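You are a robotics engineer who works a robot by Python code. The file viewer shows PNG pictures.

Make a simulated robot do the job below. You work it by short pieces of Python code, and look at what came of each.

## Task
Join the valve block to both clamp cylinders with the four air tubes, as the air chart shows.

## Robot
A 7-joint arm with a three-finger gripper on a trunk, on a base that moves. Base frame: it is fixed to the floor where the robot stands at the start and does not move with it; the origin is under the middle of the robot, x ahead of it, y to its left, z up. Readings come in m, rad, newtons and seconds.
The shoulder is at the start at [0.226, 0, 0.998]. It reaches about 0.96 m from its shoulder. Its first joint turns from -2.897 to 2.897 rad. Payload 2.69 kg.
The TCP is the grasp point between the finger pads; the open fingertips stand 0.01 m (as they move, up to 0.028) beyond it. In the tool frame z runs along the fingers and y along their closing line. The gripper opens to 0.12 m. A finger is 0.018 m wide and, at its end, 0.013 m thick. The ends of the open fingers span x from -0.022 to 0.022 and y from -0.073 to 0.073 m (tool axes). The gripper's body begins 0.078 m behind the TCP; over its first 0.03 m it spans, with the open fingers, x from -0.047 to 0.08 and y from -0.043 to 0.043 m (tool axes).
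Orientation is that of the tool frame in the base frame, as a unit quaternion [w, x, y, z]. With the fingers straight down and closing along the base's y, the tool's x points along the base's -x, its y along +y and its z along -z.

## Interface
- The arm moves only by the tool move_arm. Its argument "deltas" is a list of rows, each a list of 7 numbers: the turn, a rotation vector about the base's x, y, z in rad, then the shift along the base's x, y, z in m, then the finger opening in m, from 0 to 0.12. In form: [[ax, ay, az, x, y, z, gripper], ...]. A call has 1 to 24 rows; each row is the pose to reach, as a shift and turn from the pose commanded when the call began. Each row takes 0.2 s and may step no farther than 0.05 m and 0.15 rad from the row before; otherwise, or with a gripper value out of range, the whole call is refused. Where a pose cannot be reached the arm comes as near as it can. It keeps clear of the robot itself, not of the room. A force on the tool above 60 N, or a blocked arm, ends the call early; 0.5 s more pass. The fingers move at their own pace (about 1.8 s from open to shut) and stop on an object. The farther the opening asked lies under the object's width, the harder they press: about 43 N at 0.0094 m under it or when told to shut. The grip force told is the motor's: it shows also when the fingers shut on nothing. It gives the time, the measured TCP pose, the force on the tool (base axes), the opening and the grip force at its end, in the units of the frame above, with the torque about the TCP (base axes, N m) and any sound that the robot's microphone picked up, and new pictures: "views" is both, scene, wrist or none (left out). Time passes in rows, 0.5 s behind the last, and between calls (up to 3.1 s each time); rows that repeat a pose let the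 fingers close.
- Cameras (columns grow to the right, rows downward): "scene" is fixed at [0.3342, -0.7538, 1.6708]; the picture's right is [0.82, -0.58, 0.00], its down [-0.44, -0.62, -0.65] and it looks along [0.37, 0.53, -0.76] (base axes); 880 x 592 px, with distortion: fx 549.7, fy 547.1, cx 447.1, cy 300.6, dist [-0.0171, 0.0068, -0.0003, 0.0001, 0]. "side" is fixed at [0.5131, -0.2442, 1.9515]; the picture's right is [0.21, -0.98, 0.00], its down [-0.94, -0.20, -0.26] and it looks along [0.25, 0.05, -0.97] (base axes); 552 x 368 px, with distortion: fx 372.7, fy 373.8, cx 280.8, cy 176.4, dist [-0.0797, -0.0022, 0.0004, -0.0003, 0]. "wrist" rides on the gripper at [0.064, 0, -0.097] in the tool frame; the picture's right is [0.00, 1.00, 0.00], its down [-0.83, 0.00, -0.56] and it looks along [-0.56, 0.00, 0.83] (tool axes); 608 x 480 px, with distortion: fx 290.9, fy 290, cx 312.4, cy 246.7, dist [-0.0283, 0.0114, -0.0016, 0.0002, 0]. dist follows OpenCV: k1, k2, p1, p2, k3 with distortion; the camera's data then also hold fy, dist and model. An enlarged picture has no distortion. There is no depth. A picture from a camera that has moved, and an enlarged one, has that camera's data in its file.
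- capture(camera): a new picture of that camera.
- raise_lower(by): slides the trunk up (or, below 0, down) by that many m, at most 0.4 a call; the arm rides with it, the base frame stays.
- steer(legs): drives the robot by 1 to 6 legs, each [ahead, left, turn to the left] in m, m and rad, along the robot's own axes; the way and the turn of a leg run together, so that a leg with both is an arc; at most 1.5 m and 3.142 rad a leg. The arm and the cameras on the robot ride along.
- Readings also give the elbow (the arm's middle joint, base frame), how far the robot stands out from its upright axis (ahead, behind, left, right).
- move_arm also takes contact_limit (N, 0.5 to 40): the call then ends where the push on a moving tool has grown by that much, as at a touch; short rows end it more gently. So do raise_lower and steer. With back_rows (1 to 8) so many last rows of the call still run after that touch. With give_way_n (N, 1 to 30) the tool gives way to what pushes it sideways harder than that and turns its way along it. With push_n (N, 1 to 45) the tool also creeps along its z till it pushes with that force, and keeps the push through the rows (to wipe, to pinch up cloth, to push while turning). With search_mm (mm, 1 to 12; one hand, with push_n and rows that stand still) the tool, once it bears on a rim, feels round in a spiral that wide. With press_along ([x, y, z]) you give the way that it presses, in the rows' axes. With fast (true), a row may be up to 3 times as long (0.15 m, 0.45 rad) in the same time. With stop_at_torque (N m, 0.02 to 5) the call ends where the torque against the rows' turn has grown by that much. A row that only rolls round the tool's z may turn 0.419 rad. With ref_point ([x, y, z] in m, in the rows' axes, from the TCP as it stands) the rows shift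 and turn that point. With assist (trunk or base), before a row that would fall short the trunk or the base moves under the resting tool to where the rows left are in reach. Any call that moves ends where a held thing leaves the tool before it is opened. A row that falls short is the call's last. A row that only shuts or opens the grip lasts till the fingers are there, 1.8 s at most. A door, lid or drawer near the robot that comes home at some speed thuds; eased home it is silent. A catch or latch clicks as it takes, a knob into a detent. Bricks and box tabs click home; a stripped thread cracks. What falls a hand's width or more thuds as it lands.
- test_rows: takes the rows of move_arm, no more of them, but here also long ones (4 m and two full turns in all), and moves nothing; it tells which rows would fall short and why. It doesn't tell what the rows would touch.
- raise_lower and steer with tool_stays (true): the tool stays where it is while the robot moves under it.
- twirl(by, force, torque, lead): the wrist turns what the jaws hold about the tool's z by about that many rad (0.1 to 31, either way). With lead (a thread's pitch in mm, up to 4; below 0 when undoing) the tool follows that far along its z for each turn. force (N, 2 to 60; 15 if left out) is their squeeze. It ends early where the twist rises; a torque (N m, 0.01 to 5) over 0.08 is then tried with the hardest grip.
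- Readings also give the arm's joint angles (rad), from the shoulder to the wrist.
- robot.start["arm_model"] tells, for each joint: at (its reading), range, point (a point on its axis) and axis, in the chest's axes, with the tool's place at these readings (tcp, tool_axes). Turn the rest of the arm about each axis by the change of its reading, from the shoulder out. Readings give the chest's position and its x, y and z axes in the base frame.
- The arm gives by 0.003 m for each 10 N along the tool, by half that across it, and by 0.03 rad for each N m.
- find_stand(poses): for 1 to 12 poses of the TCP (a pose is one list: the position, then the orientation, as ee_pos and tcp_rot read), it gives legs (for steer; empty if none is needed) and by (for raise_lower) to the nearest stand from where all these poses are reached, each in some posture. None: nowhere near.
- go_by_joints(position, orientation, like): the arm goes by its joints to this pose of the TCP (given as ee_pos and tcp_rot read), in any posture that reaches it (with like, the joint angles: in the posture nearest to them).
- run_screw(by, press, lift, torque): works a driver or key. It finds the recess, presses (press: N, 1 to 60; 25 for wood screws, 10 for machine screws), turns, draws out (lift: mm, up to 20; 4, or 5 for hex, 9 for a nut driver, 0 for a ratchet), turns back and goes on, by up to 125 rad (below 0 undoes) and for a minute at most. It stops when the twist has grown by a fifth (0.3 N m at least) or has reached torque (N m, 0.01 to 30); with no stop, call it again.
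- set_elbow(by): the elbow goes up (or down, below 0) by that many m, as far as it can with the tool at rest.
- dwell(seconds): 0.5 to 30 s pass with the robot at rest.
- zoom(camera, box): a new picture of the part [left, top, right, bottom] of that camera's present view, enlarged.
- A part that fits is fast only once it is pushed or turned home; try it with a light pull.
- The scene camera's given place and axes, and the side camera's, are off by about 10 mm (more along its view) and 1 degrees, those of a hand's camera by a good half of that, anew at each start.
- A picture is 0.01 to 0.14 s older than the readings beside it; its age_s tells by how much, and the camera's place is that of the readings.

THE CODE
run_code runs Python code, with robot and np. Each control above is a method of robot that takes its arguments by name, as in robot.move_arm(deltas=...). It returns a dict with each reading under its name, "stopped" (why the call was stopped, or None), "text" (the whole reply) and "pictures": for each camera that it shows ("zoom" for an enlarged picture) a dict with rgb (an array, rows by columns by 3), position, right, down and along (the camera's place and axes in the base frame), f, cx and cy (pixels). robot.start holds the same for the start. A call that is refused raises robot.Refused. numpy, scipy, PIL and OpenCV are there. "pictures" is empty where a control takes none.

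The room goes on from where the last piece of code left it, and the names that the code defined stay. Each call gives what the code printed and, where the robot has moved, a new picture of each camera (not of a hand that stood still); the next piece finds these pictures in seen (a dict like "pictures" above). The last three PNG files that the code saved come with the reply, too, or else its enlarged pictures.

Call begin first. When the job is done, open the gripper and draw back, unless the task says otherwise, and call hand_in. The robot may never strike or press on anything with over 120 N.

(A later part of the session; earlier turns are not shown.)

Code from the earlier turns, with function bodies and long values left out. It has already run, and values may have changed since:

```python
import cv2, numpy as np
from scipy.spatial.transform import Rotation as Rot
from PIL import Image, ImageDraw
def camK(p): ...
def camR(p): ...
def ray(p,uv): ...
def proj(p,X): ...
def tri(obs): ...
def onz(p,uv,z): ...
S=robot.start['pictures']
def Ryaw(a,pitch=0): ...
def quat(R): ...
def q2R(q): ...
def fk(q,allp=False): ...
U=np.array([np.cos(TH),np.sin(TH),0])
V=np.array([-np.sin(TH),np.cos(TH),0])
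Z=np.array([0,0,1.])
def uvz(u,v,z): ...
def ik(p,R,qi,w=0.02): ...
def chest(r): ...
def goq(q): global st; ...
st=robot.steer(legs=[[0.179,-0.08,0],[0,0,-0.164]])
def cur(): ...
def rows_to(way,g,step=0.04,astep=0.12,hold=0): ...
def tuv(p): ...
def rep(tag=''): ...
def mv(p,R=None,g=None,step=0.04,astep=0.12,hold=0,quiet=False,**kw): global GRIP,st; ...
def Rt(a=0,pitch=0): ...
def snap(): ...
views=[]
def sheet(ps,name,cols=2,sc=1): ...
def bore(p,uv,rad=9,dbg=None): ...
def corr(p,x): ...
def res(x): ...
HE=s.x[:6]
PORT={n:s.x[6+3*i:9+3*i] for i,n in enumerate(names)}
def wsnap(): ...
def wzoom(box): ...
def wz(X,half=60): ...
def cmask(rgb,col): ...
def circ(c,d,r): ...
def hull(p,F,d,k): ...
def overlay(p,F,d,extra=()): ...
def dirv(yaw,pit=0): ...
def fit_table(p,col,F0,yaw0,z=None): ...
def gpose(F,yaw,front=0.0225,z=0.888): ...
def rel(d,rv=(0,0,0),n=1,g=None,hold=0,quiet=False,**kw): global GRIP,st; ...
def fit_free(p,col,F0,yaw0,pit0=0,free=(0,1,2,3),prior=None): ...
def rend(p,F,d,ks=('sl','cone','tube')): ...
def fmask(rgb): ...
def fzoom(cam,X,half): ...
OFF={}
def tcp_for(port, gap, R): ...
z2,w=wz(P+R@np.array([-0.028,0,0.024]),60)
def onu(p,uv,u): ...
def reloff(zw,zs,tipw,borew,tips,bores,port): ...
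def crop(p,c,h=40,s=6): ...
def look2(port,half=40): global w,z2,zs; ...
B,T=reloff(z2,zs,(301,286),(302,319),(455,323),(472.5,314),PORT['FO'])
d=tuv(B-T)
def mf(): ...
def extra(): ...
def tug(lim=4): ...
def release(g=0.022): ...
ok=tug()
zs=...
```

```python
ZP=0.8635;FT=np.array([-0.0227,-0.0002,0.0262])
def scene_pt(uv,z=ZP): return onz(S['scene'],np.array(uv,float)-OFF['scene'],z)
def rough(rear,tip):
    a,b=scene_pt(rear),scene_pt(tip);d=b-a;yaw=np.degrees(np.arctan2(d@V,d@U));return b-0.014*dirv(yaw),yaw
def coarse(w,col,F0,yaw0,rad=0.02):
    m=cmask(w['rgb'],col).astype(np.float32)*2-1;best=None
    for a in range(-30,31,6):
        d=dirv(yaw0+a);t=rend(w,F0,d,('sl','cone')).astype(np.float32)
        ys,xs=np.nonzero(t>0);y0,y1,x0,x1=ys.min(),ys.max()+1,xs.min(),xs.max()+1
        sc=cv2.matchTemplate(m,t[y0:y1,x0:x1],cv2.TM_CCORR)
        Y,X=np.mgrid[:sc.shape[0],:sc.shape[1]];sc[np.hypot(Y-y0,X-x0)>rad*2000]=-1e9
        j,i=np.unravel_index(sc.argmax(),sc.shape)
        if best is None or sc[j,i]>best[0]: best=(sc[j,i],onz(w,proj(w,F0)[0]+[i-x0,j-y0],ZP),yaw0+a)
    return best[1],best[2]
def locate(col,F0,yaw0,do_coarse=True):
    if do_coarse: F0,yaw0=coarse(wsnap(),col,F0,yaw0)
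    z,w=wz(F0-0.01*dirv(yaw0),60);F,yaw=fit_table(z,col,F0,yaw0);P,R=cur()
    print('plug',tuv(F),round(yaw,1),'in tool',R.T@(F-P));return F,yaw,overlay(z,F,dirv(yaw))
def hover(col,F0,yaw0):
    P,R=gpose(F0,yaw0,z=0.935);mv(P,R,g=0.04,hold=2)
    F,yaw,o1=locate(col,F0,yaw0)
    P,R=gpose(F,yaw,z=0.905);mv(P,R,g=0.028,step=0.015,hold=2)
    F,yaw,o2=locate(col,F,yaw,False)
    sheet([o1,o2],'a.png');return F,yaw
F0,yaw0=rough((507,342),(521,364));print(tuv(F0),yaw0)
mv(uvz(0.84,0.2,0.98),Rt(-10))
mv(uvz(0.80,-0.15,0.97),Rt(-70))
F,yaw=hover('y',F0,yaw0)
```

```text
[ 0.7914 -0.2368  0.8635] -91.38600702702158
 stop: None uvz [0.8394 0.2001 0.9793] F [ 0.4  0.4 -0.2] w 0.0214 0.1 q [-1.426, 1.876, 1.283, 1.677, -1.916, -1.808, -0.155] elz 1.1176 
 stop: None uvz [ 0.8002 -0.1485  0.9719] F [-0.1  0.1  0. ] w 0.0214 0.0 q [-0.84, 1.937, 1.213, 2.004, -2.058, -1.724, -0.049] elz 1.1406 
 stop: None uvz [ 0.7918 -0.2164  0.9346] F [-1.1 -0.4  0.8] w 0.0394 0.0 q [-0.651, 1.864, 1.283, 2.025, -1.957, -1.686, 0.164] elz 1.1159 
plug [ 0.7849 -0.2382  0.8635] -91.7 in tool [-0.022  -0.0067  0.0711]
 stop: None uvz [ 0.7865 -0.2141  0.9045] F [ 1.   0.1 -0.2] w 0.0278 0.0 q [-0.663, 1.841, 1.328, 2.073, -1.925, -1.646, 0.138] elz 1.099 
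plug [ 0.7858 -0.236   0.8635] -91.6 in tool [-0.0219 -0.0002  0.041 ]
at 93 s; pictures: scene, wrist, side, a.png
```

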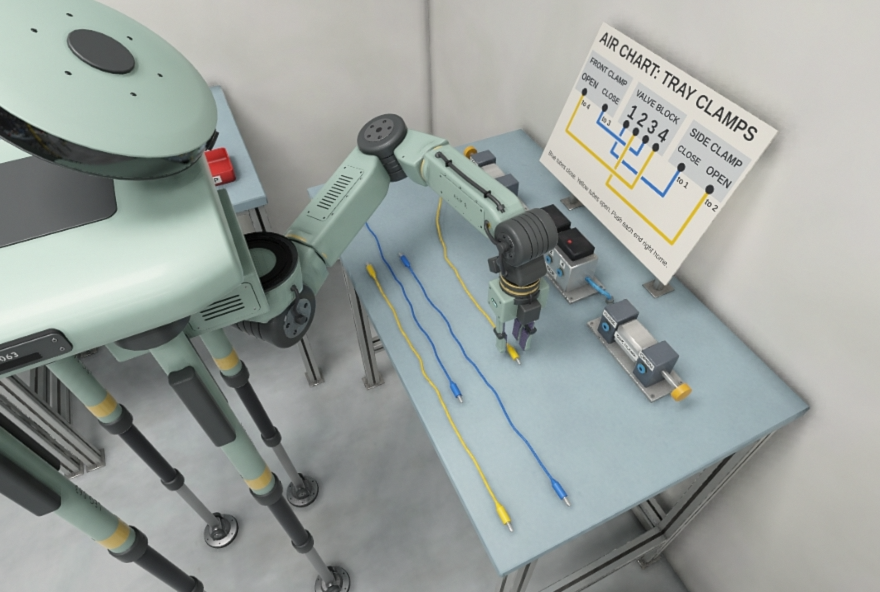

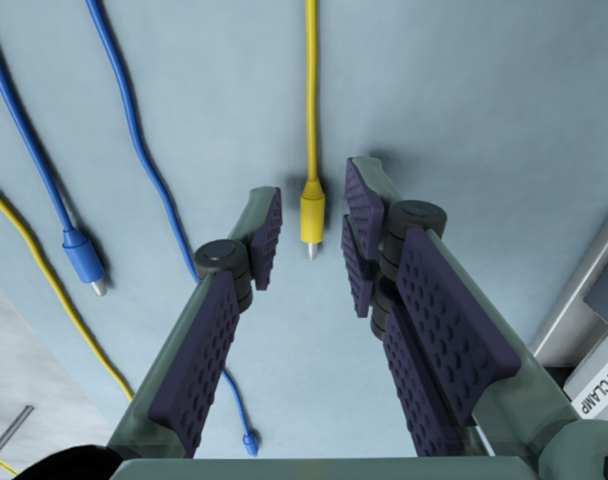

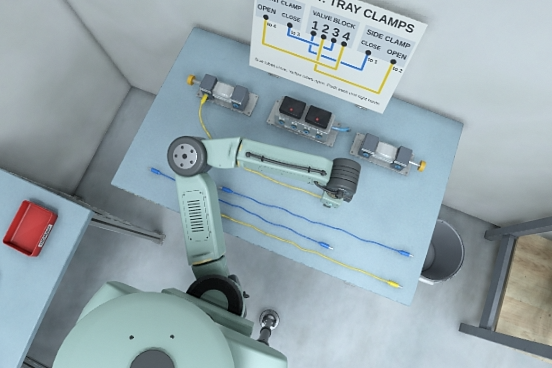

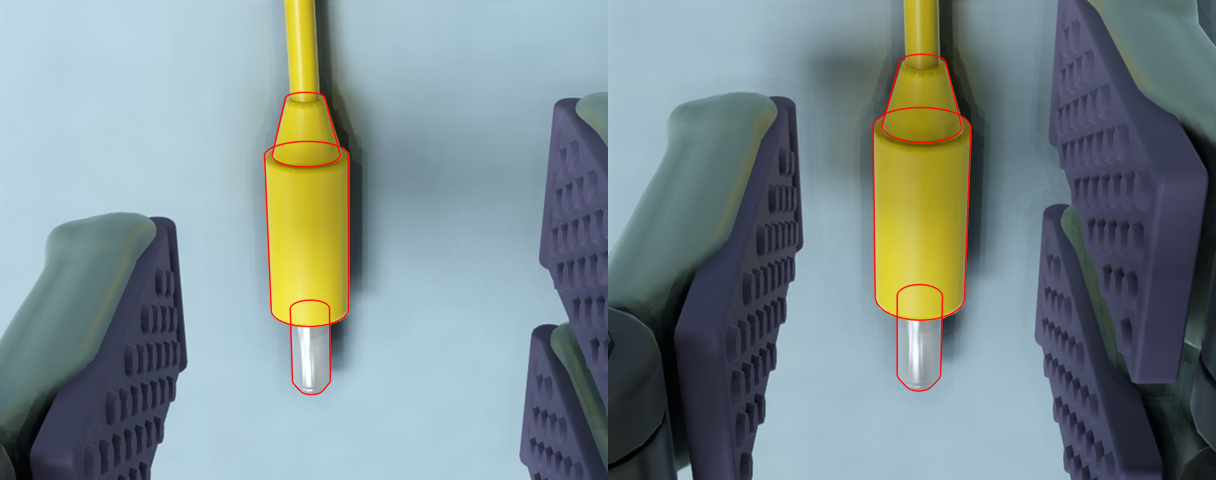

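```python
def grasp(col,F,yaw):
    P,R=gpose(F,yaw,front=0.0228,z=0.8878)
    mv(P,R,step=0.002,hold=2,contact_limit=4)
    F,yaw,o1=locate(col,F,yaw,False)
    P,R=cur();e=R.T@(F-P)
    if abs(e[0]+0.0225)>0.0012 or abs(e[1])>0.002:
        print('adjust');rel(R@np.array([e[0]+0.0225,e[1],0])+0.001*Z,n=2,hold=1,contact_limit=4,quiet=True);rel(-0.001*Z,n=1,hold=2,contact_limit=4,quiet=True)
        F,yaw,o1=locate(col,F,yaw,False)
    rel([0,0,0],g=0.0,hold=3)
    rel([0,0,0.03],n=5,hold=2)
    P,R=cur();z2,w=wz(P+R@np.array([-0.012,0,0.024]),60)
    Ff,a,b=fit_free(z2,col,P+R@FT,yaw);print('in hand',R.T@(Ff-P),R.T@dirv(a))
    sheet([o1,overlay(z2,Ff,dirv(a))],'b.png');return R.T@(Ff-P)
ft=grasp('y',F,yaw)
def look2(port,half=40):
    global z2,zs,w
    P,R=cur();z2,w=wz(P+R@np.array([-0.030,0,0.025]),half+10)
    zs=fzoom('scene',port-0.005*U,25)
    a=cv2.resize(z2['rgb'][110:410,154:454],None,fx=2,fy=2,interpolation=cv2.INTER_CUBIC);b=cv2.resize(zs['rgb'][144:444,290:590],None,fx=2,fy=2,interpolation=cv2.INTER_CUBIC)
    sheet([a,b],'a.png')
def off2(port,tw,bw,ts,bs):  # pixels as seen in a.png
    f=lambda p:(154+(p[0]+.5)/2-.5,110+(p[1]+.5)/2-.5);g=lambda p:(290+(p[0]-600+.5)/2-.5,144+(p[1]+.5)/2-.5)
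    B,T=reloff(z2,zs,f(tw),f(bw),g(ts),g(bs),port);return tuv(B-T)
if abs(st['width']-0.012)<0.0015:
    mv(uvz(0.83,-0.15,0.93),Rt(-40),step=0.02,astep=0.08)
    mv(tcp_for(PORT['P4'],0.02,Rt(0)),Rt(0),step=0.015,astep=0.08,hold=1)
    mv(tcp_for(PORT['P4'],0.006,Rt(0)),Rt(0),step=0.004,hold=2,contact_limit=5)
    look2(PORT['P4'])
```

```text
stop: None uvz [ 0.7859 -0.2143  0.8896] F [ 0.2 -1.  -0.2] w 0.0278 0.1 q [-0.665, 1.827, 1.363, 2.091, -1.897, -1.618, 0.141] elz 1.0957 
plug [ 0.7858 -0.2376  0.8635] -91.5 in tool [-0.0233  0.0006  0.026 ]
 stop: None uvz [ 0.7859 -0.2143  0.8896] F [-0.1 -0.2 -0.8] w 0.0119 42.7 q [-0.665, 1.827, 1.363, 2.091, -1.897, -1.62, 0.141] elz 1.0957 
 stop: None uvz [ 0.7858 -0.2148  0.9183] F [-0.8  0.5 -0.2] w 0.0119 43.0 q [-0.66, 1.854, 1.302, 2.058, -1.948, -1.667, 0.148] elz 1.1078 
in hand [-0.0253 -0.      0.0266] [-1.     -0.0068 -0.0028]
 stop: None uvz [ 0.83   -0.1492  0.9302] F [ 0.1 -0.5 -1. ] w 0.0119 42.8 q [-0.817, 1.899, 1.33, 1.977, -1.969, -1.648, -0.515] elz 1.1232 
 stop: None uvz [ 0.8875 -0.1205  0.9297] F [ 0.7  0.4 -0.2] w 0.0119 43.0 q [-0.803, 1.906, 1.398, 1.806, -1.932, -1.655, -1.045] elz 1.1243 
 stop: None uvz [ 0.9015 -0.1192  0.9302] F [ 0.1 -1.1 -0.1] w 0.0119 42.9 q [-0.778, 1.894, 1.41, 1.752, -1.92, -1.662, -1.012] elz 1.1201
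at 105 s; pictures: scene, wrist, side, b.png, a.png
```

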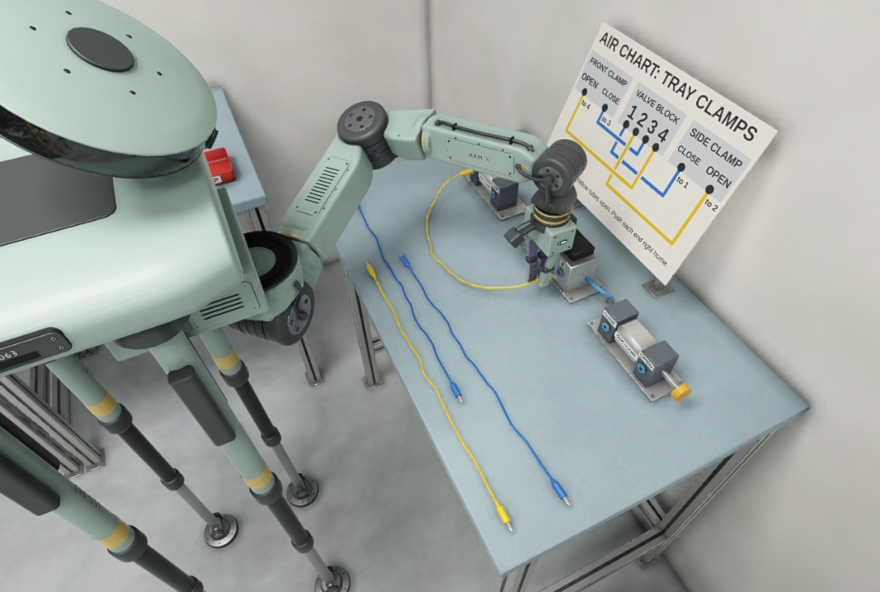

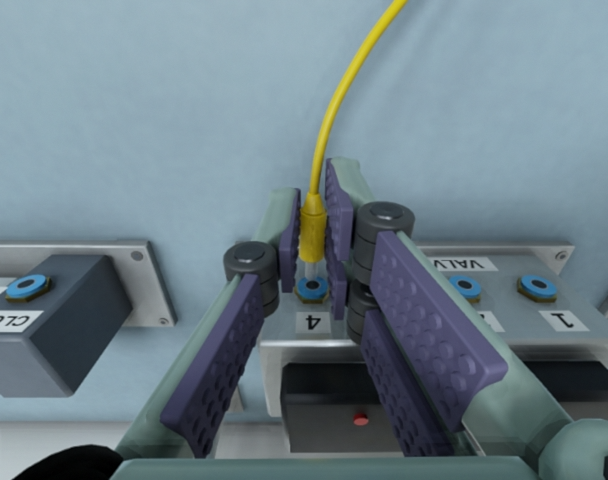

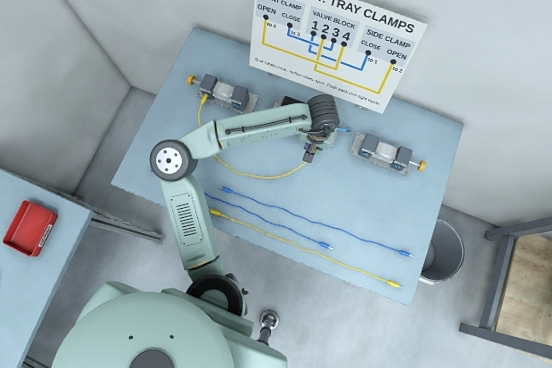

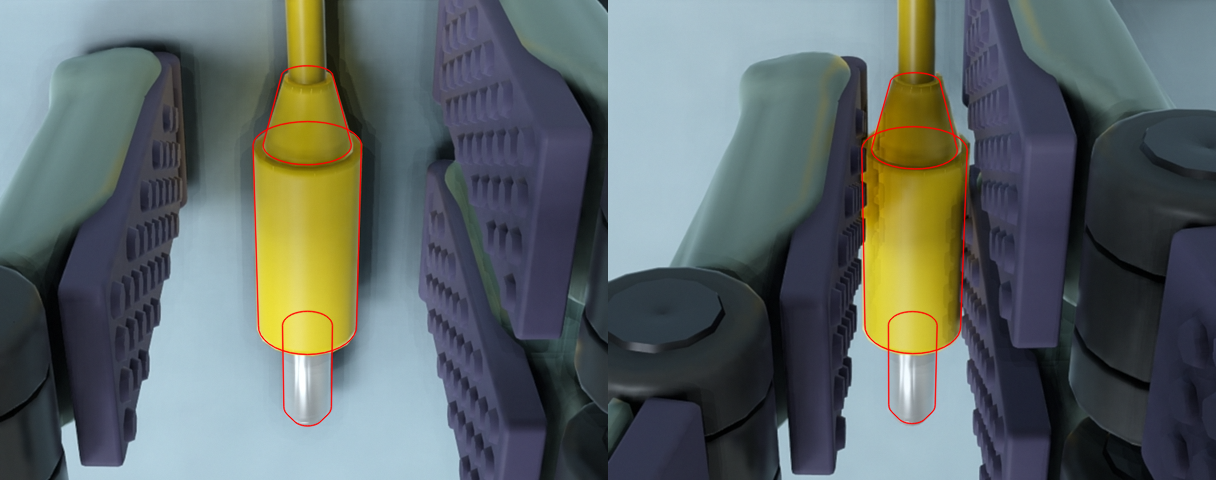

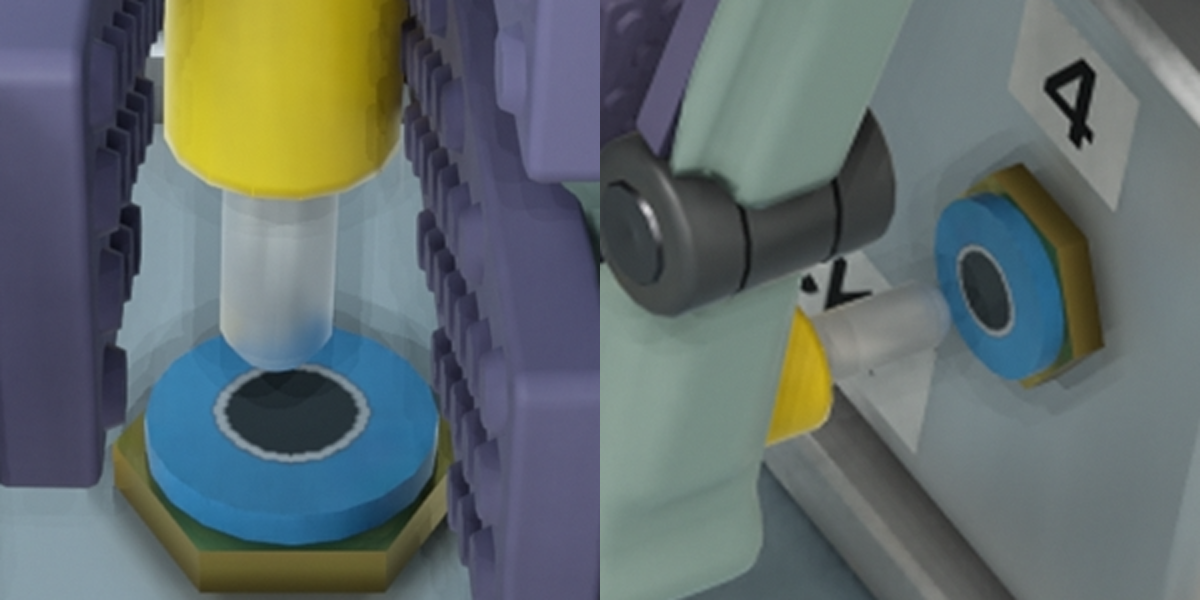

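```python
def insert(port,d):
    print('offset mm',d*1e3)
    assert abs(d[1])<0.003 and abs(d[2])<0.003
    u0=tuv(st['ee_pos'])[0]+d[0]   # TCP u with the pin tip at the bore's mouth
    rel((d[0]-0.002)*U*(d[0]>0.002)+d[1]*V+d[2]*Z,n=2,hold=1,contact_limit=6,quiet=True)
    rel((min(d[0],0.002)+0.0075)*U,n=10,hold=2,contact_limit=8,quiet=True)
    dep=tuv(st['ee_pos'])[0]-u0;print('entry depth',round(dep,4),mf().round(1),st['stopped'],extra())
    if dep<0.0045: return False
    snap_=False
    for i in range(12):
        f=mf();side=np.clip(f[1:]*(np.abs(f[1:])>2)/4000,-0.001,0.001)
        rel(0.0015*U+side[0]*V+side[1]*Z,n=2,hold=2,quiet=True);dep=tuv(st['ee_pos'])[0]-u0
        print(' ',round(dep,4),mf().round(1),st['stopped'],extra())
        was=snap_;snap_=snap_ or any('snap' in l for l in extra())
        if (was and mf()[0]<-10) or mf()[0]<-22 or st['stopped']: break
    return snap_
d=off2(PORT['P4'],(277,349),(292,413),(942,309),(986,290))
ok=insert(PORT['P4'],d)
if ok and tug(): 
    release();zs=fzoom('scene',PORT['P4']-0.005*U,30);Image.fromarray(zs['rgb']).save('a.png')
else: look2(PORT['P4'])
```

```text
B [ 0.9445 -0.1199  0.902 ] T [ 0.9396 -0.1207  0.9027] B-T mm [ 4.9057  0.7884 -0.6449] err [0.0001 0.0001] tip in tool [-0.0381 -0.0015  0.0276]
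offset mm [ 4.9057  0.7884 -0.6449]
entry depth 0.0074 [-3.7 -0.2 -0.4] None []
  0.0091 [-3.6 -0.2 -0.5] None []
  0.0087 [-5.5  0.4 -0.5] None []
  0.0098 [-7.4 -0.5 -0.6] None []
  0.011 [-10.2   0.3  -0.2] None []
  0.011 [-12.7   1.8   1.5] None []
  0.0142 [-9.6  0.2 -0.6] None ['heard: snap']
  0.0156 [-11.2   1.   -0.8] None []
relaxed [ 0.9216 -0.1173  0.928 ] [-0.4 -0.1  1.8]
  pull [ 0.9216 -0.1173  0.928 ] [ 3.4 -1.3  0.1] []
  pull [ 0.9215 -0.1173  0.9279] [ 5.3 -2.4  0.4] []
back [ 0.9216 -0.1172  0.9279] [ 3.2 -1.4  0.4] held
 stop: None uvz [ 0.9176 -0.1179  0.9789] F [ 0.7 -0.4 -1. ] w 0.0223 0.1 q [-0.738, 1.941, 1.358, 1.621, -1.96, -1.749, -0.953] elz 1.1413
at 122 s; pictures: scene, wrist, side, a.png
```

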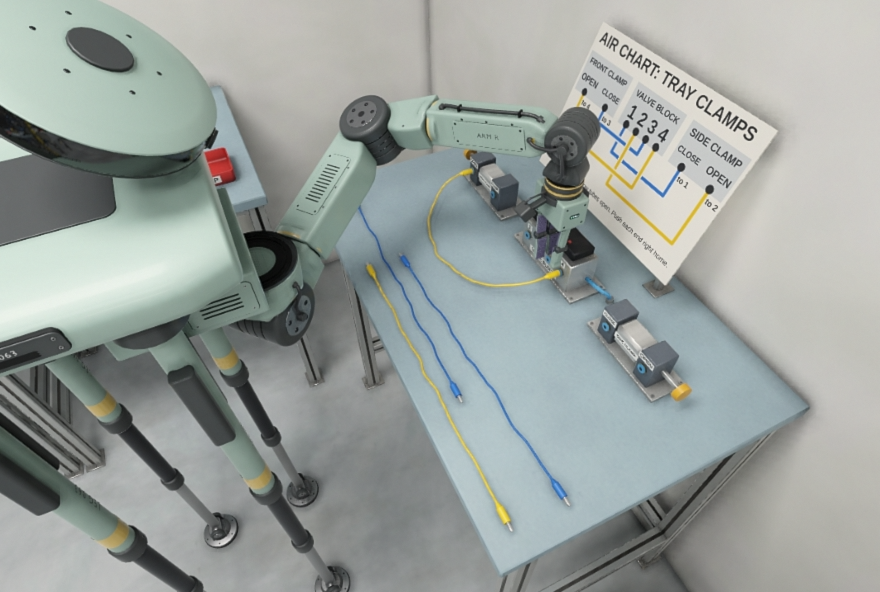

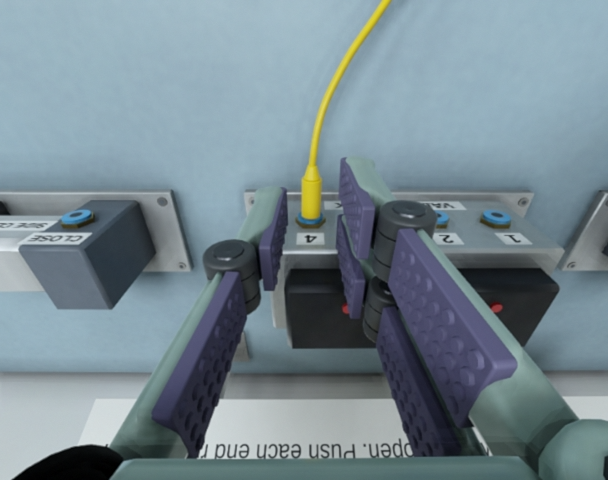

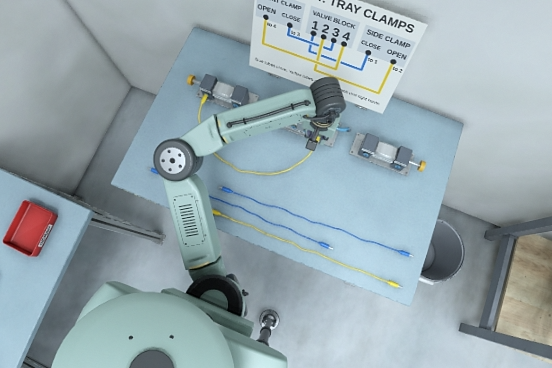

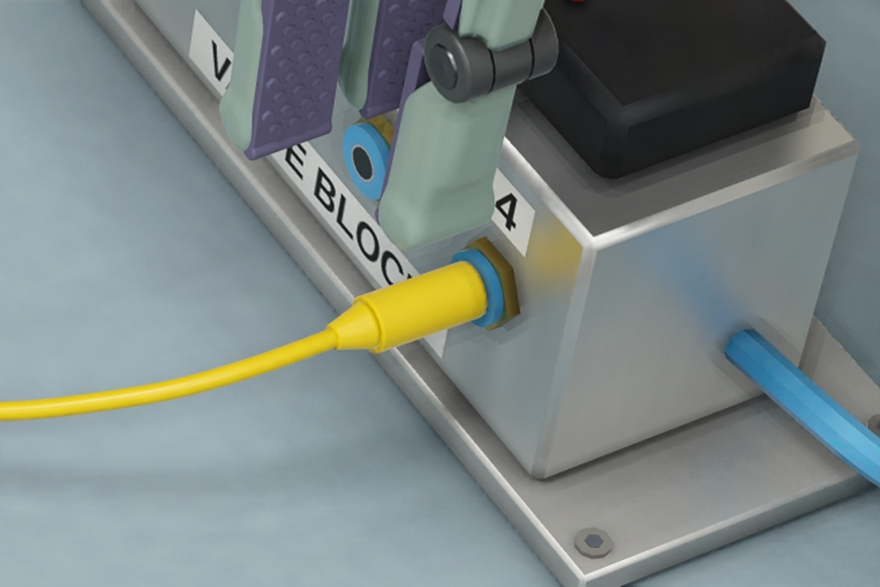

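```python
F0,yaw0=rough((409,268),(402,254));print(tuv(F0),yaw0)
mv(uvz(0.82,-0.05,0.99),Rt(20))
mv(uvz(0.73,0.05,0.97),Rt(80))
F,yaw=hover('b',F0,90)
```

```text
[0.7057 0.0818 0.8635] 86.78115381045868
 stop: None uvz [ 0.8186 -0.0503  0.9899] F [-0.5 -0.1  0.6] w 0.0223 0.0 q [-1.1, 1.99, 1.211, 1.967, -2.096, -1.709, -1.332] elz 1.1545 
 stop: None uvz [0.7321 0.0499 0.9681] F [-0.9  0.6  0.5] w 0.0223 0.1 q [-1.538, 1.939, 1.112, 2.206, -2.142, -1.691, -2.183] elz 1.1421 
 stop: None uvz [0.7043 0.0579 0.9362] F [-0.6  0.9  0.2] w 0.0403 0.5 q [-1.642, 1.908, 1.14, 2.325, -2.114, -1.627, -2.337] elz 1.1297 
plug [0.7007 0.0896 0.8635] 91.9 in tool [-0.0323  0.0039  0.0724]
 stop: None uvz [0.7029 0.0691 0.9048] F [-0.1 -0.2 -0.3] w 0.0276 0.1 q [-1.67, 1.885, 1.225, 2.368, -2.033, -1.574, -2.363] elz 1.1237 
plug [0.7023 0.0903 0.8635] 91.8 in tool [-0.0212 -0.0002  0.0413]
at 128 s; pictures: scene, wrist, side, a.png
```

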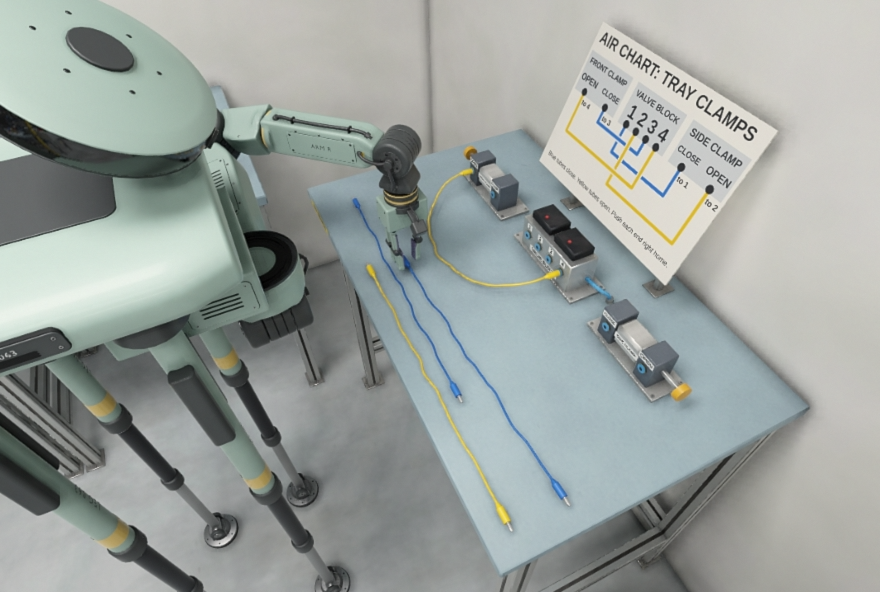

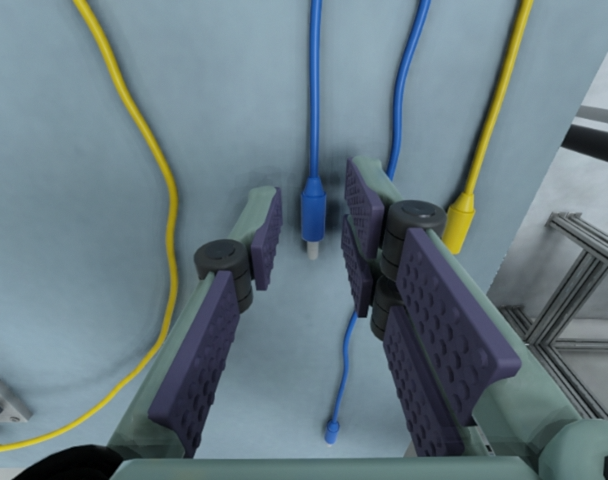

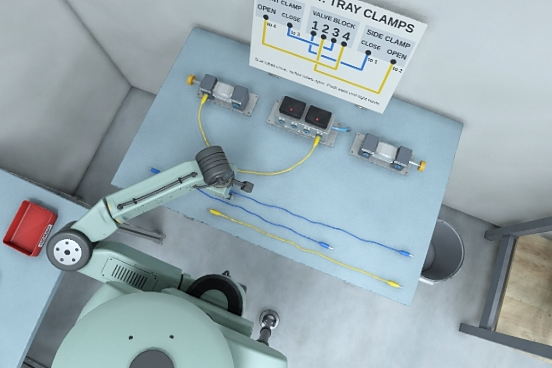

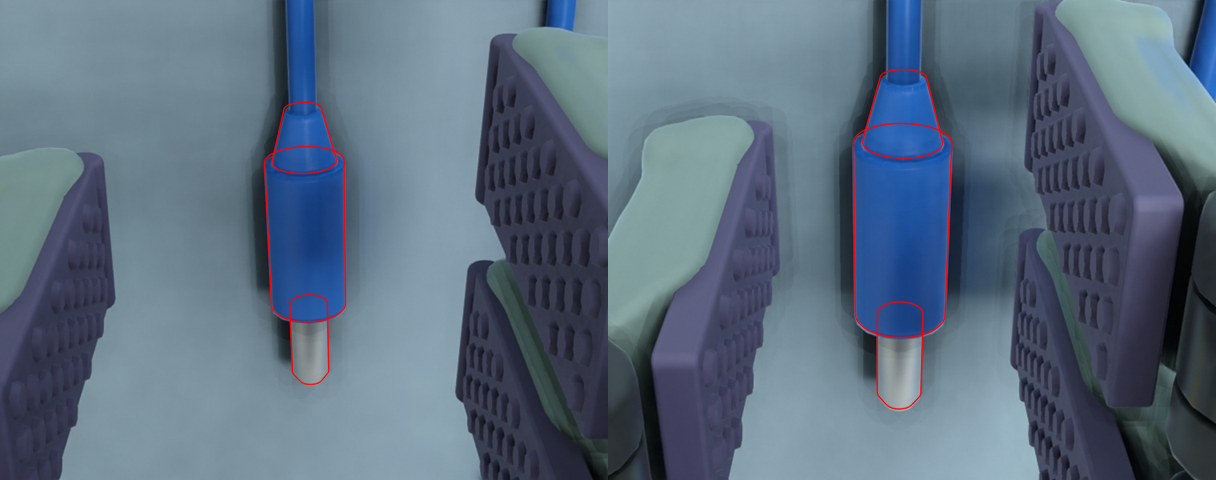

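```python
rel([0,0,0],g=0.023,hold=1,quiet=True)
ft=grasp('b',F,yaw)
def present(port,ft=None):
    dx=0 if ft is None else np.clip(-(ft[0]-FT[0]),-0.002,0.003)
    mv(tcp_for(port,0.018+dx,Rt(0))+0.02*Z,Rt(0),step=0.015,astep=0.08)
    mv(tcp_for(port,0.014+dx,Rt(0)),Rt(0),step=0.004,hold=1,contact_limit=5)
    mv(tcp_for(port,0.005+dx,Rt(0)),Rt(0),step=0.003,hold=2,contact_limit=5)
    look2(port)
if abs(st['width']-0.012)<0.0015:
    mv(uvz(0.72,0.06,0.96),Rt(80),step=0.02,astep=0.08)
    mv(uvz(0.82,0.02,0.965),Rt(35),step=0.02,astep=0.08)
    present(PORT['P1'],ft)
```

```text
stop: None uvz [0.703  0.0664 0.8887] F [-0.8  0.9  1. ] w 0.0237 0.0 q [-1.656, 1.873, 1.269, 2.386, -1.995, -1.557, -2.37] elz 1.118 
plug [0.7003 0.0878 0.8635] 92.2 in tool [-0.0214  0.0019  0.0253]
 stop: None uvz [0.7022 0.0677 0.8871] F [-0.1  0.2  0.1] w 0.0121 43.1 q [-1.656, 1.871, 1.269, 2.389, -1.995, -1.555, -2.374] elz 1.118 
 stop: None uvz [0.7043 0.0667 0.919 ] F [ 0.3 -0.4  0.2] w 0.0121 42.8 q [-1.656, 1.895, 1.192, 2.346, -2.066, -1.606, -2.358] elz 1.1256 
in hand [-0.0259  0.0016  0.0263] [-1.      0.0012  0.0038]
 stop: None uvz [0.7203 0.0605 0.9607] F [ 0.1 -0.3  1. ] w 0.0121 42.6 q [-1.592, 1.915, 1.11, 2.25, -2.128, -1.682, -2.166] elz 1.1321 
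 stop: None uvz [0.8173 0.0201 0.9614] F [-0.1  0.7 -0.2] w 0.0121 42.6 q [-1.227, 1.838, 1.194, 2.0, -1.976, -1.778, -1.471] elz 1.1094 
 stop: None uvz [0.8868 0.0005 0.95  ] F [-0.7 -0.   0. ] w 0.0121 43.0 q [-1.033, 1.836, 1.293, 1.785, -1.892, -1.78, -0.82] elz 1.1005 
 stop: None uvz [0.8913 0.0002 0.9286] F [-0.3  0.5  0.2] w 0.0121 42.4 q [-1.028, 1.801, 1.321, 1.792, -1.862, -1.759, -0.822] elz 1.0879 
 stop: None uvz [ 0.8988 -0.0001  0.9281] F [-1.5  0.1 -0.6] w 0.0121 43.1 q [-1.019, 1.808, 1.335, 1.777, -1.852, -1.742, -0.803] elz 1.0941
at 143 s; pictures: scene, wrist, side, b.png, a.png
```

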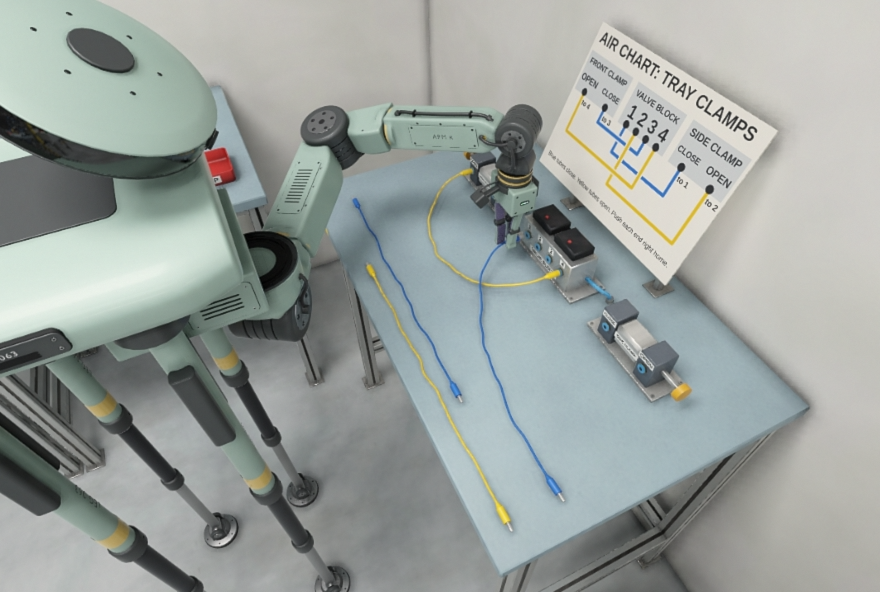

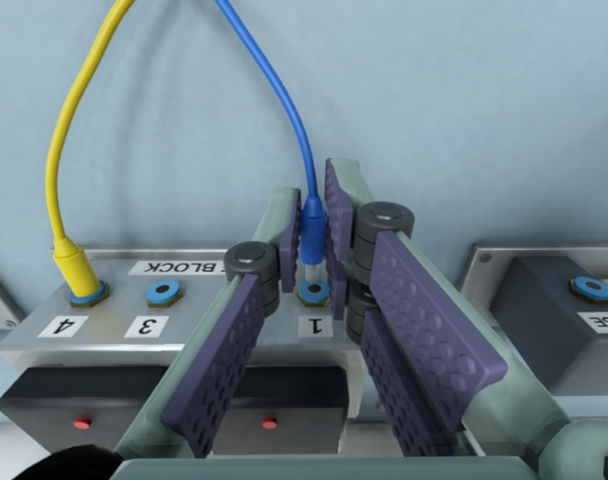

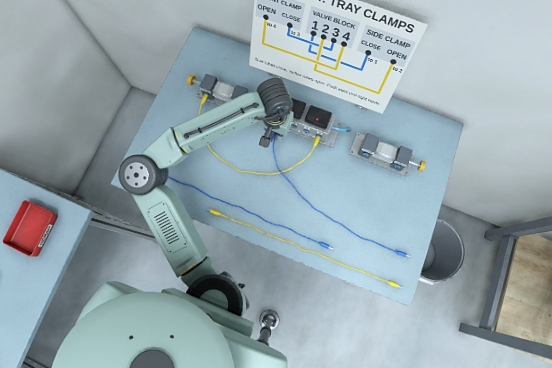

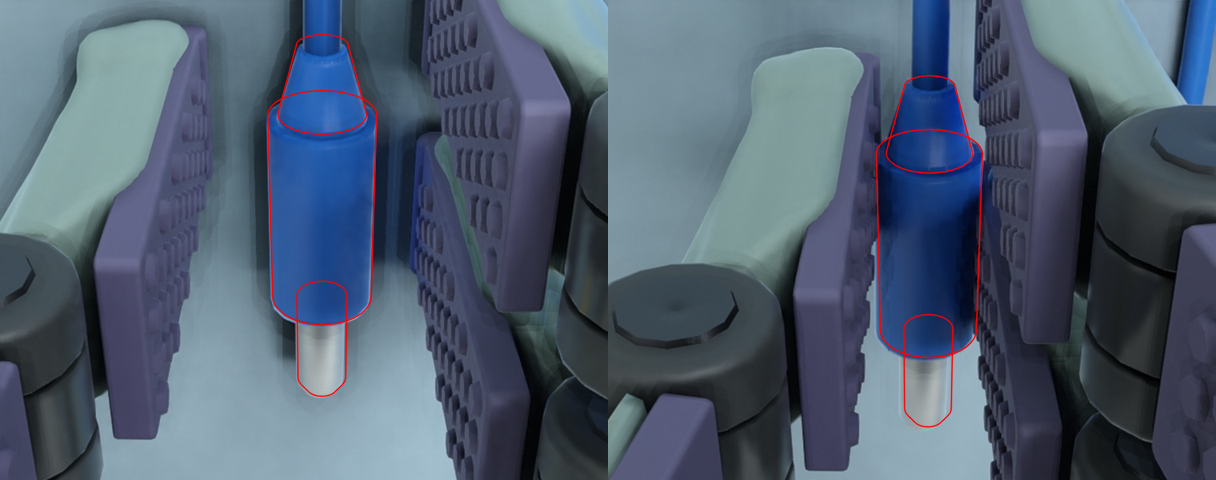

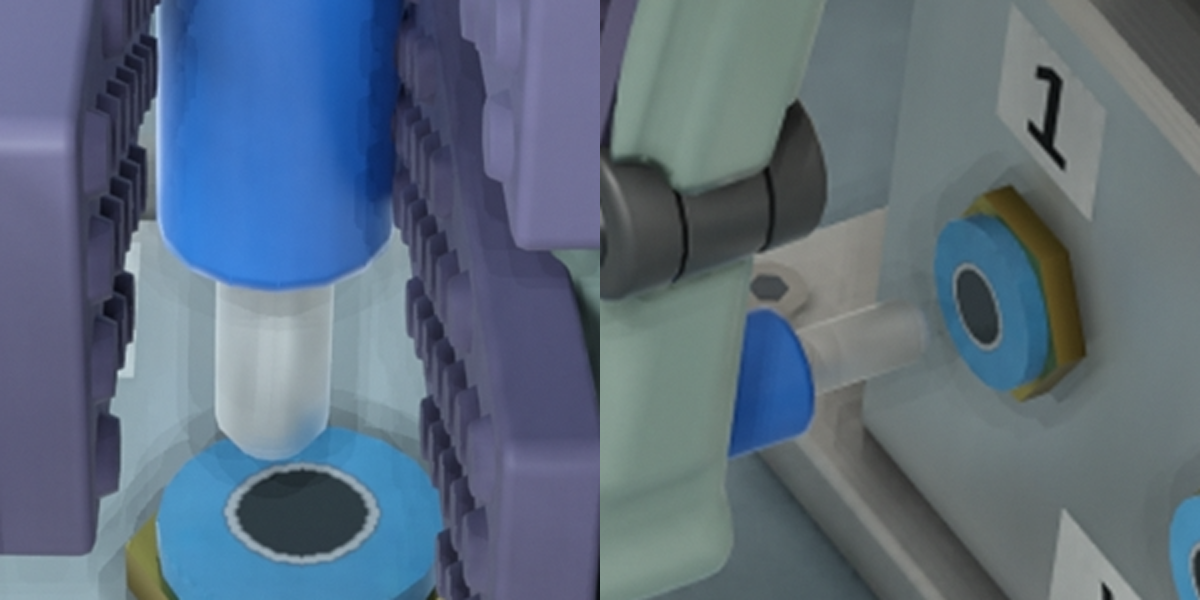

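```python
def finish(port,d):
    ok=insert(port,d)
    if ok and tug():
        release();zs=fzoom('scene',port-0.005*U,30);Image.fromarray(zs['rgb']).save('a.png');return True
    look2(port);return False
d=off2(PORT['P1'],(273,439),(302,512),(925,326),(978,307))
print(finish(PORT['P1'],d))
```

```text
B [ 0.9443 -0.0002  0.9051] T [ 0.9378 -0.0018  0.9067] B-T mm [ 6.4363  1.5405 -1.565 ] err [0. 0.] tip in tool [-0.0389 -0.0015  0.0216]
offset mm [ 6.4363  1.5405 -1.565 ]
entry depth 0.006 [-5.1  1.7 -2.5] None []
  0.0089 [-3.7 -0.1 -2.7] None []
  0.0091 [-5.9  0.3 -0.3] None []
  0.0096 [-7.7  0.8 -0.3] None []
  0.0116 [-10.3   0.1  -0.6] None []
  0.0119 [-11.9   1.8  -0.6] None []
  0.0149 [-9.8  1.3  0.8] None ['heard: snap']
  0.0161 [-9.8  2.6 -0.9] None []
  0.0171 [-11.9   1.2  -1.2] None []
relaxed [0.9221 0.001  0.9275] [-2.2 -1.4 -0.9]
  pull [0.922  0.0009 0.9274] [ 0.  -0.2 -0.4] []
  pull [0.922  0.001  0.9274] [ 2.8 -1.4 -2. ] []
  pull [0.9213 0.0022 0.9257] [ 9.6 -1.8 -2.6] []
back [0.9214 0.0022 0.9259] [ 0.1 -0.5  0.2] held
 stop: None uvz [0.9165 0.0016 0.9751] F [1.1 0.8 0.6] w 0.0221 0.0 q [-0.969, 1.862, 1.283, 1.642, -1.887, -1.817, -0.752] elz 1.1071 
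True
at 161 s; pictures: scene, wrist, side, a.png
```

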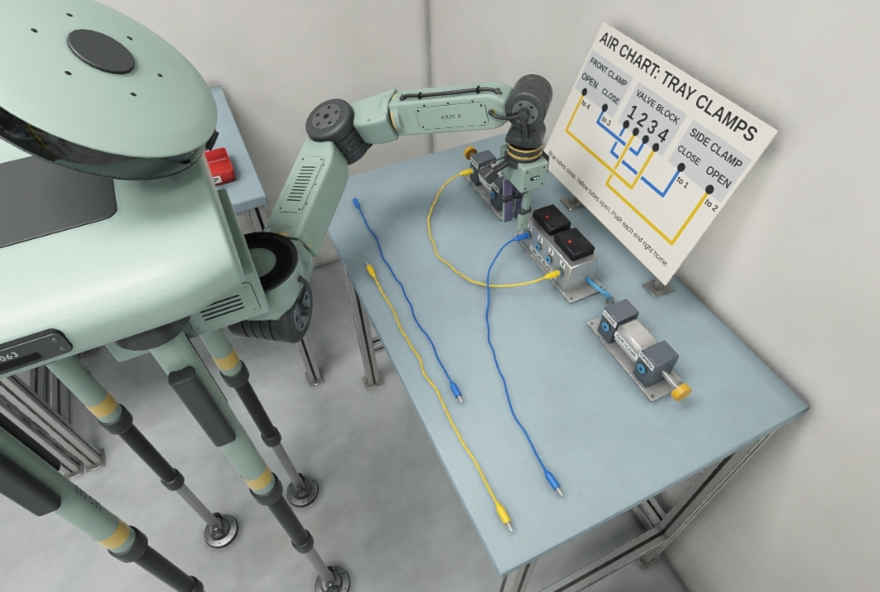

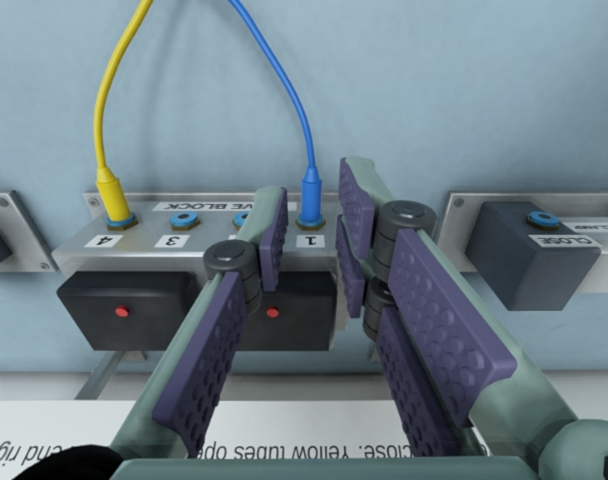

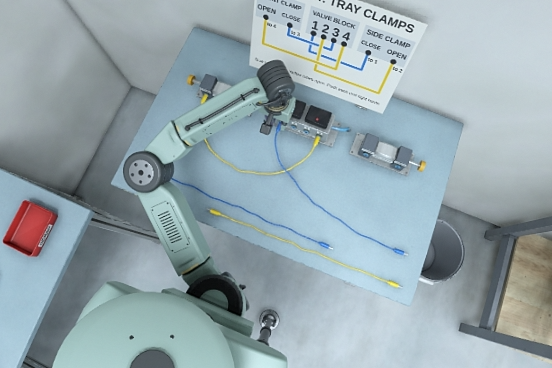

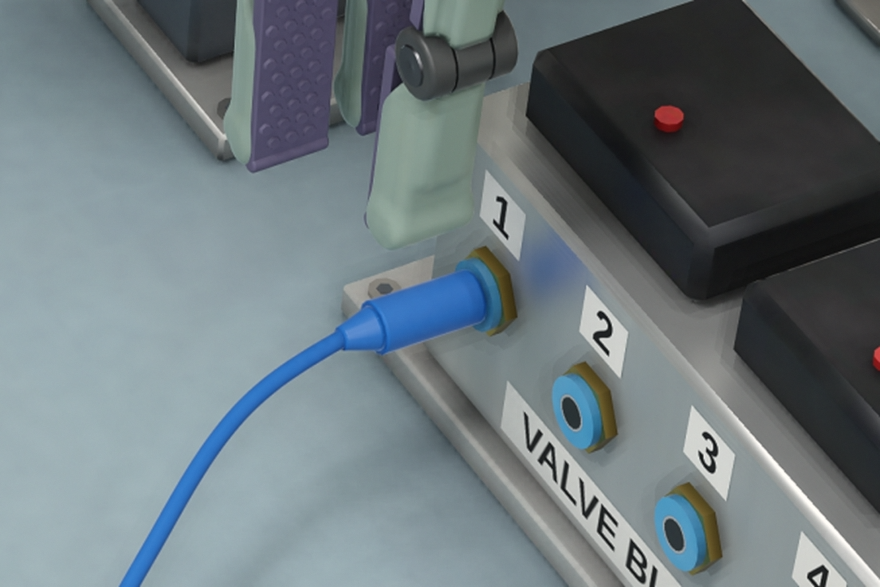

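```python
F0,yaw0=rough((546,471),(561,496));print(tuv(F0),yaw0)
mv(uvz(0.84,-0.05,0.99),Rt(-10))
mv(uvz(0.73,-0.40,0.97),Rt(-85))
F,yaw=hover('b',F0,yaw0)
```

```text
[ 0.7261 -0.4672  0.8635] -90.66277666595839
 stop: None uvz [ 0.843  -0.0489  0.9917] F [ 0.2  0.  -0.6] w 0.0221 0.1 q [-1.012, 1.887, 1.18, 1.885, -2.004, -1.82, -0.817] elz 1.1228 
 stop: None uvz [ 0.7266 -0.4004  0.9695] F [0.1 0.8 0. ] w 0.0221 0.0 q [-0.091, 1.89, 1.292, 1.766, -1.95, -1.772, -0.267] elz 1.1204 
 stop: None uvz [ 0.7286 -0.4452  0.9349] F [ 0.3  0.5 -0.5] w 0.0402 0.0 q [0.028, 1.848, 1.372, 1.691, -1.869, -1.73, -0.188] elz 1.1035 
plug [ 0.7197 -0.4718  0.8635] -88.7 in tool [-0.027  -0.0091  0.0713]
 stop: None uvz [ 0.7181 -0.4485  0.9071] F [ 0.6 -0.4 -0.3] w 0.0282 0.1 q [0.03, 1.824, 1.415, 1.737, -1.845, -1.674, -0.246] elz 1.0954 
plug [ 0.7214 -0.472   0.8635] -88.6 in tool [-0.0234  0.0027  0.0437]
at 167 s; pictures: scene, wrist, side, a.png
```

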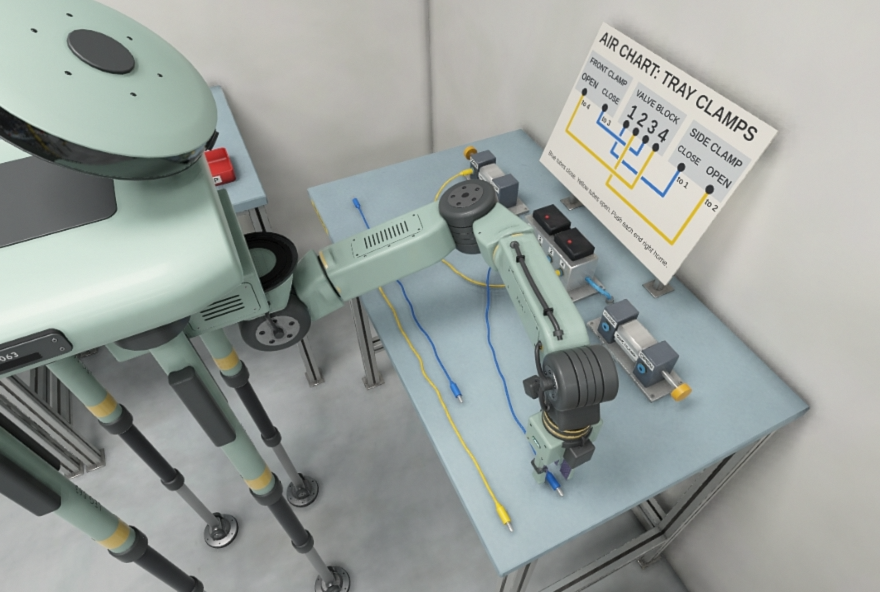

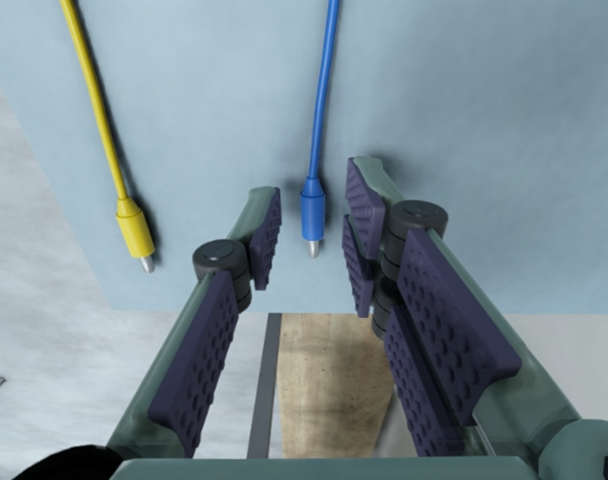

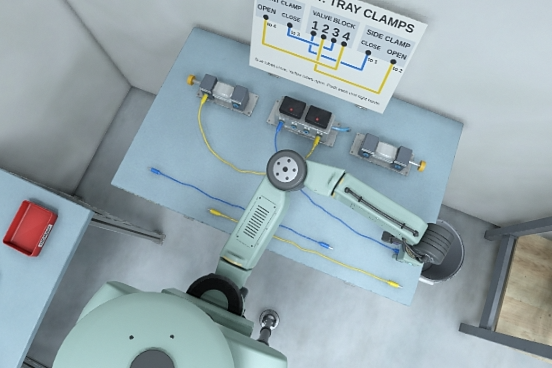

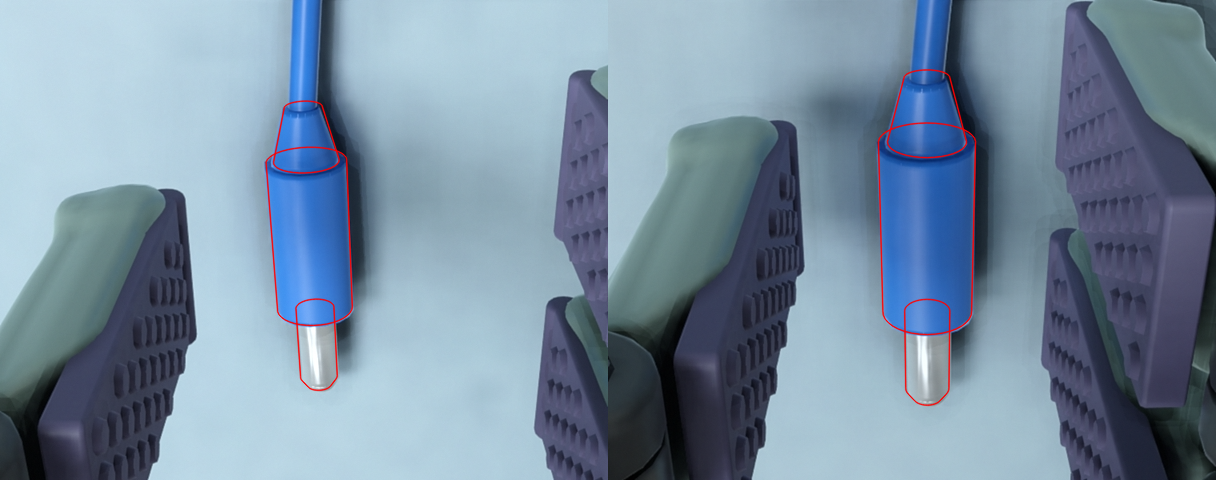

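```python
ts=[];rs=[]
for v in views:
    c=corr(v,HE);P,R=v['tcp'];ts.append(R.T@(c['position']-P));rs.append(R.T@camR(c))
TC=np.mean(ts,0);RC=Rot.from_matrix(rs).mean().as_matrix();print(TC,np.std(ts,0),RC)
def wsnap():
    p=snap();q=dict(p);P,R=cur();q['position']=P+R@TC;q['right'],q['down'],q['along']=(R@RC).T;q['raw']=p;return q
def wz(X,half=60):
    w=wsnap();c=proj(w,X)[0];hw=half*608/480
    x0=np.clip(c[0]-hw,0,608-2*hw);y0=np.clip(c[1]-half,0,480-2*half)
    q=dict(wzoom([x0,y0,x0+2*hw,y0+2*half]))
    for k in('position','right','down','along'): q[k]=w[k]
    return q,w
F,yaw,o=locate('b',F,yaw,False)
ft=grasp('b',F,yaw)
if abs(st['width']-0.012)<0.0015:
    mv(uvz(0.75,-0.41,0.945),Rt(-70),step=0.02,astep=0.08)
    mv(uvz(0.83,-0.32,0.95),Rt(-30),step=0.02,astep=0.08)
    present(PORT['SC'],ft)
```

```text
[ 0.0568  0.     -0.0893] [0.0012 0.0011 0.0008] [[ 0.0026 -0.8363 -0.5482]
 [ 1.      0.0022  0.0013]
 [ 0.0001 -0.5482  0.8363]]
plug [ 0.7191 -0.4712  0.8635] -88.5 in tool [-0.0226  0.0004  0.0437]
 stop: stopped in row 10: the force on the tool changed by as much as was asked; the commanded pose now lies on the row's line, as far along as the tool got uvz [ 0.7199 -0.4485  0.8871] F [-0.4  0.6 -0.1] w 0.0282 0.0 q [0.028, 1.796, 1.435, 1.747, -1.819, -1.658, -0.253] elz 1.0854 
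plug [ 0.7198 -0.4695  0.8635] -89.0 in tool [-0.021  -0.0006  0.0236]
adjust
plug [ 0.7194 -0.4701  0.8635] -88.8 in tool [-0.0239  0.0005  0.0259]
 stop: None uvz [ 0.7184 -0.4462  0.8894] F [-0.3 -0.5  0. ] w 0.0122 43.0 q [0.023, 1.796, 1.431, 1.756, -1.82, -1.66, -0.257] elz 1.0832 
 stop: None uvz [ 0.7184 -0.4471  0.9196] F [ 0.3  0.6 -0.4] w 0.0122 43.0 q [0.031, 1.826, 1.384, 1.721, -1.855, -1.707, -0.248] elz 1.0957 
in hand [-0.0254 -0.      0.0281] [-0.9998 -0.018   0.0015]
 stop: None uvz [ 0.75   -0.4122  0.9428] F [ 0.4 -0.8 -0.6] w 0.0122 42.6 q [-0.073, 1.871, 1.36, 1.717, -1.904, -1.726, -0.482] elz 1.1103 
 stop: None uvz [ 0.8314 -0.3171  0.9526] F [0.3 0.4 0.1] w 0.0122 43.4 q [-0.335, 1.915, 1.377, 1.709, -1.941, -1.698, -0.901] elz 1.1264 
 stop: None uvz [ 0.8887 -0.2719  0.9469] F [ 0.2 -0.6 -0.4] w 0.0122 42.7 q [-0.412, 1.932, 1.44, 1.604, -1.941, -1.681, -1.237] elz 1.1278 
 stop: None uvz [ 0.8917 -0.2698  0.9275] F [ 0.1  0.2 -0.4] w 0.0122 42.8 q [-0.419, 1.916, 1.473, 1.621, -1.923, -1.646, -1.23] elz 1.1232 
 stop: None uvz [ 0.9034 -0.2674  0.925 ] F [-0.1 -0.2 -0.6] w 0.0122 42.5 q [-0.407, 1.909, 1.478, 1.587, -1.911, -1.653, -1.206] elz 1.1186
at 183 s; pictures: scene, wrist, side, b.png, a.png
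```

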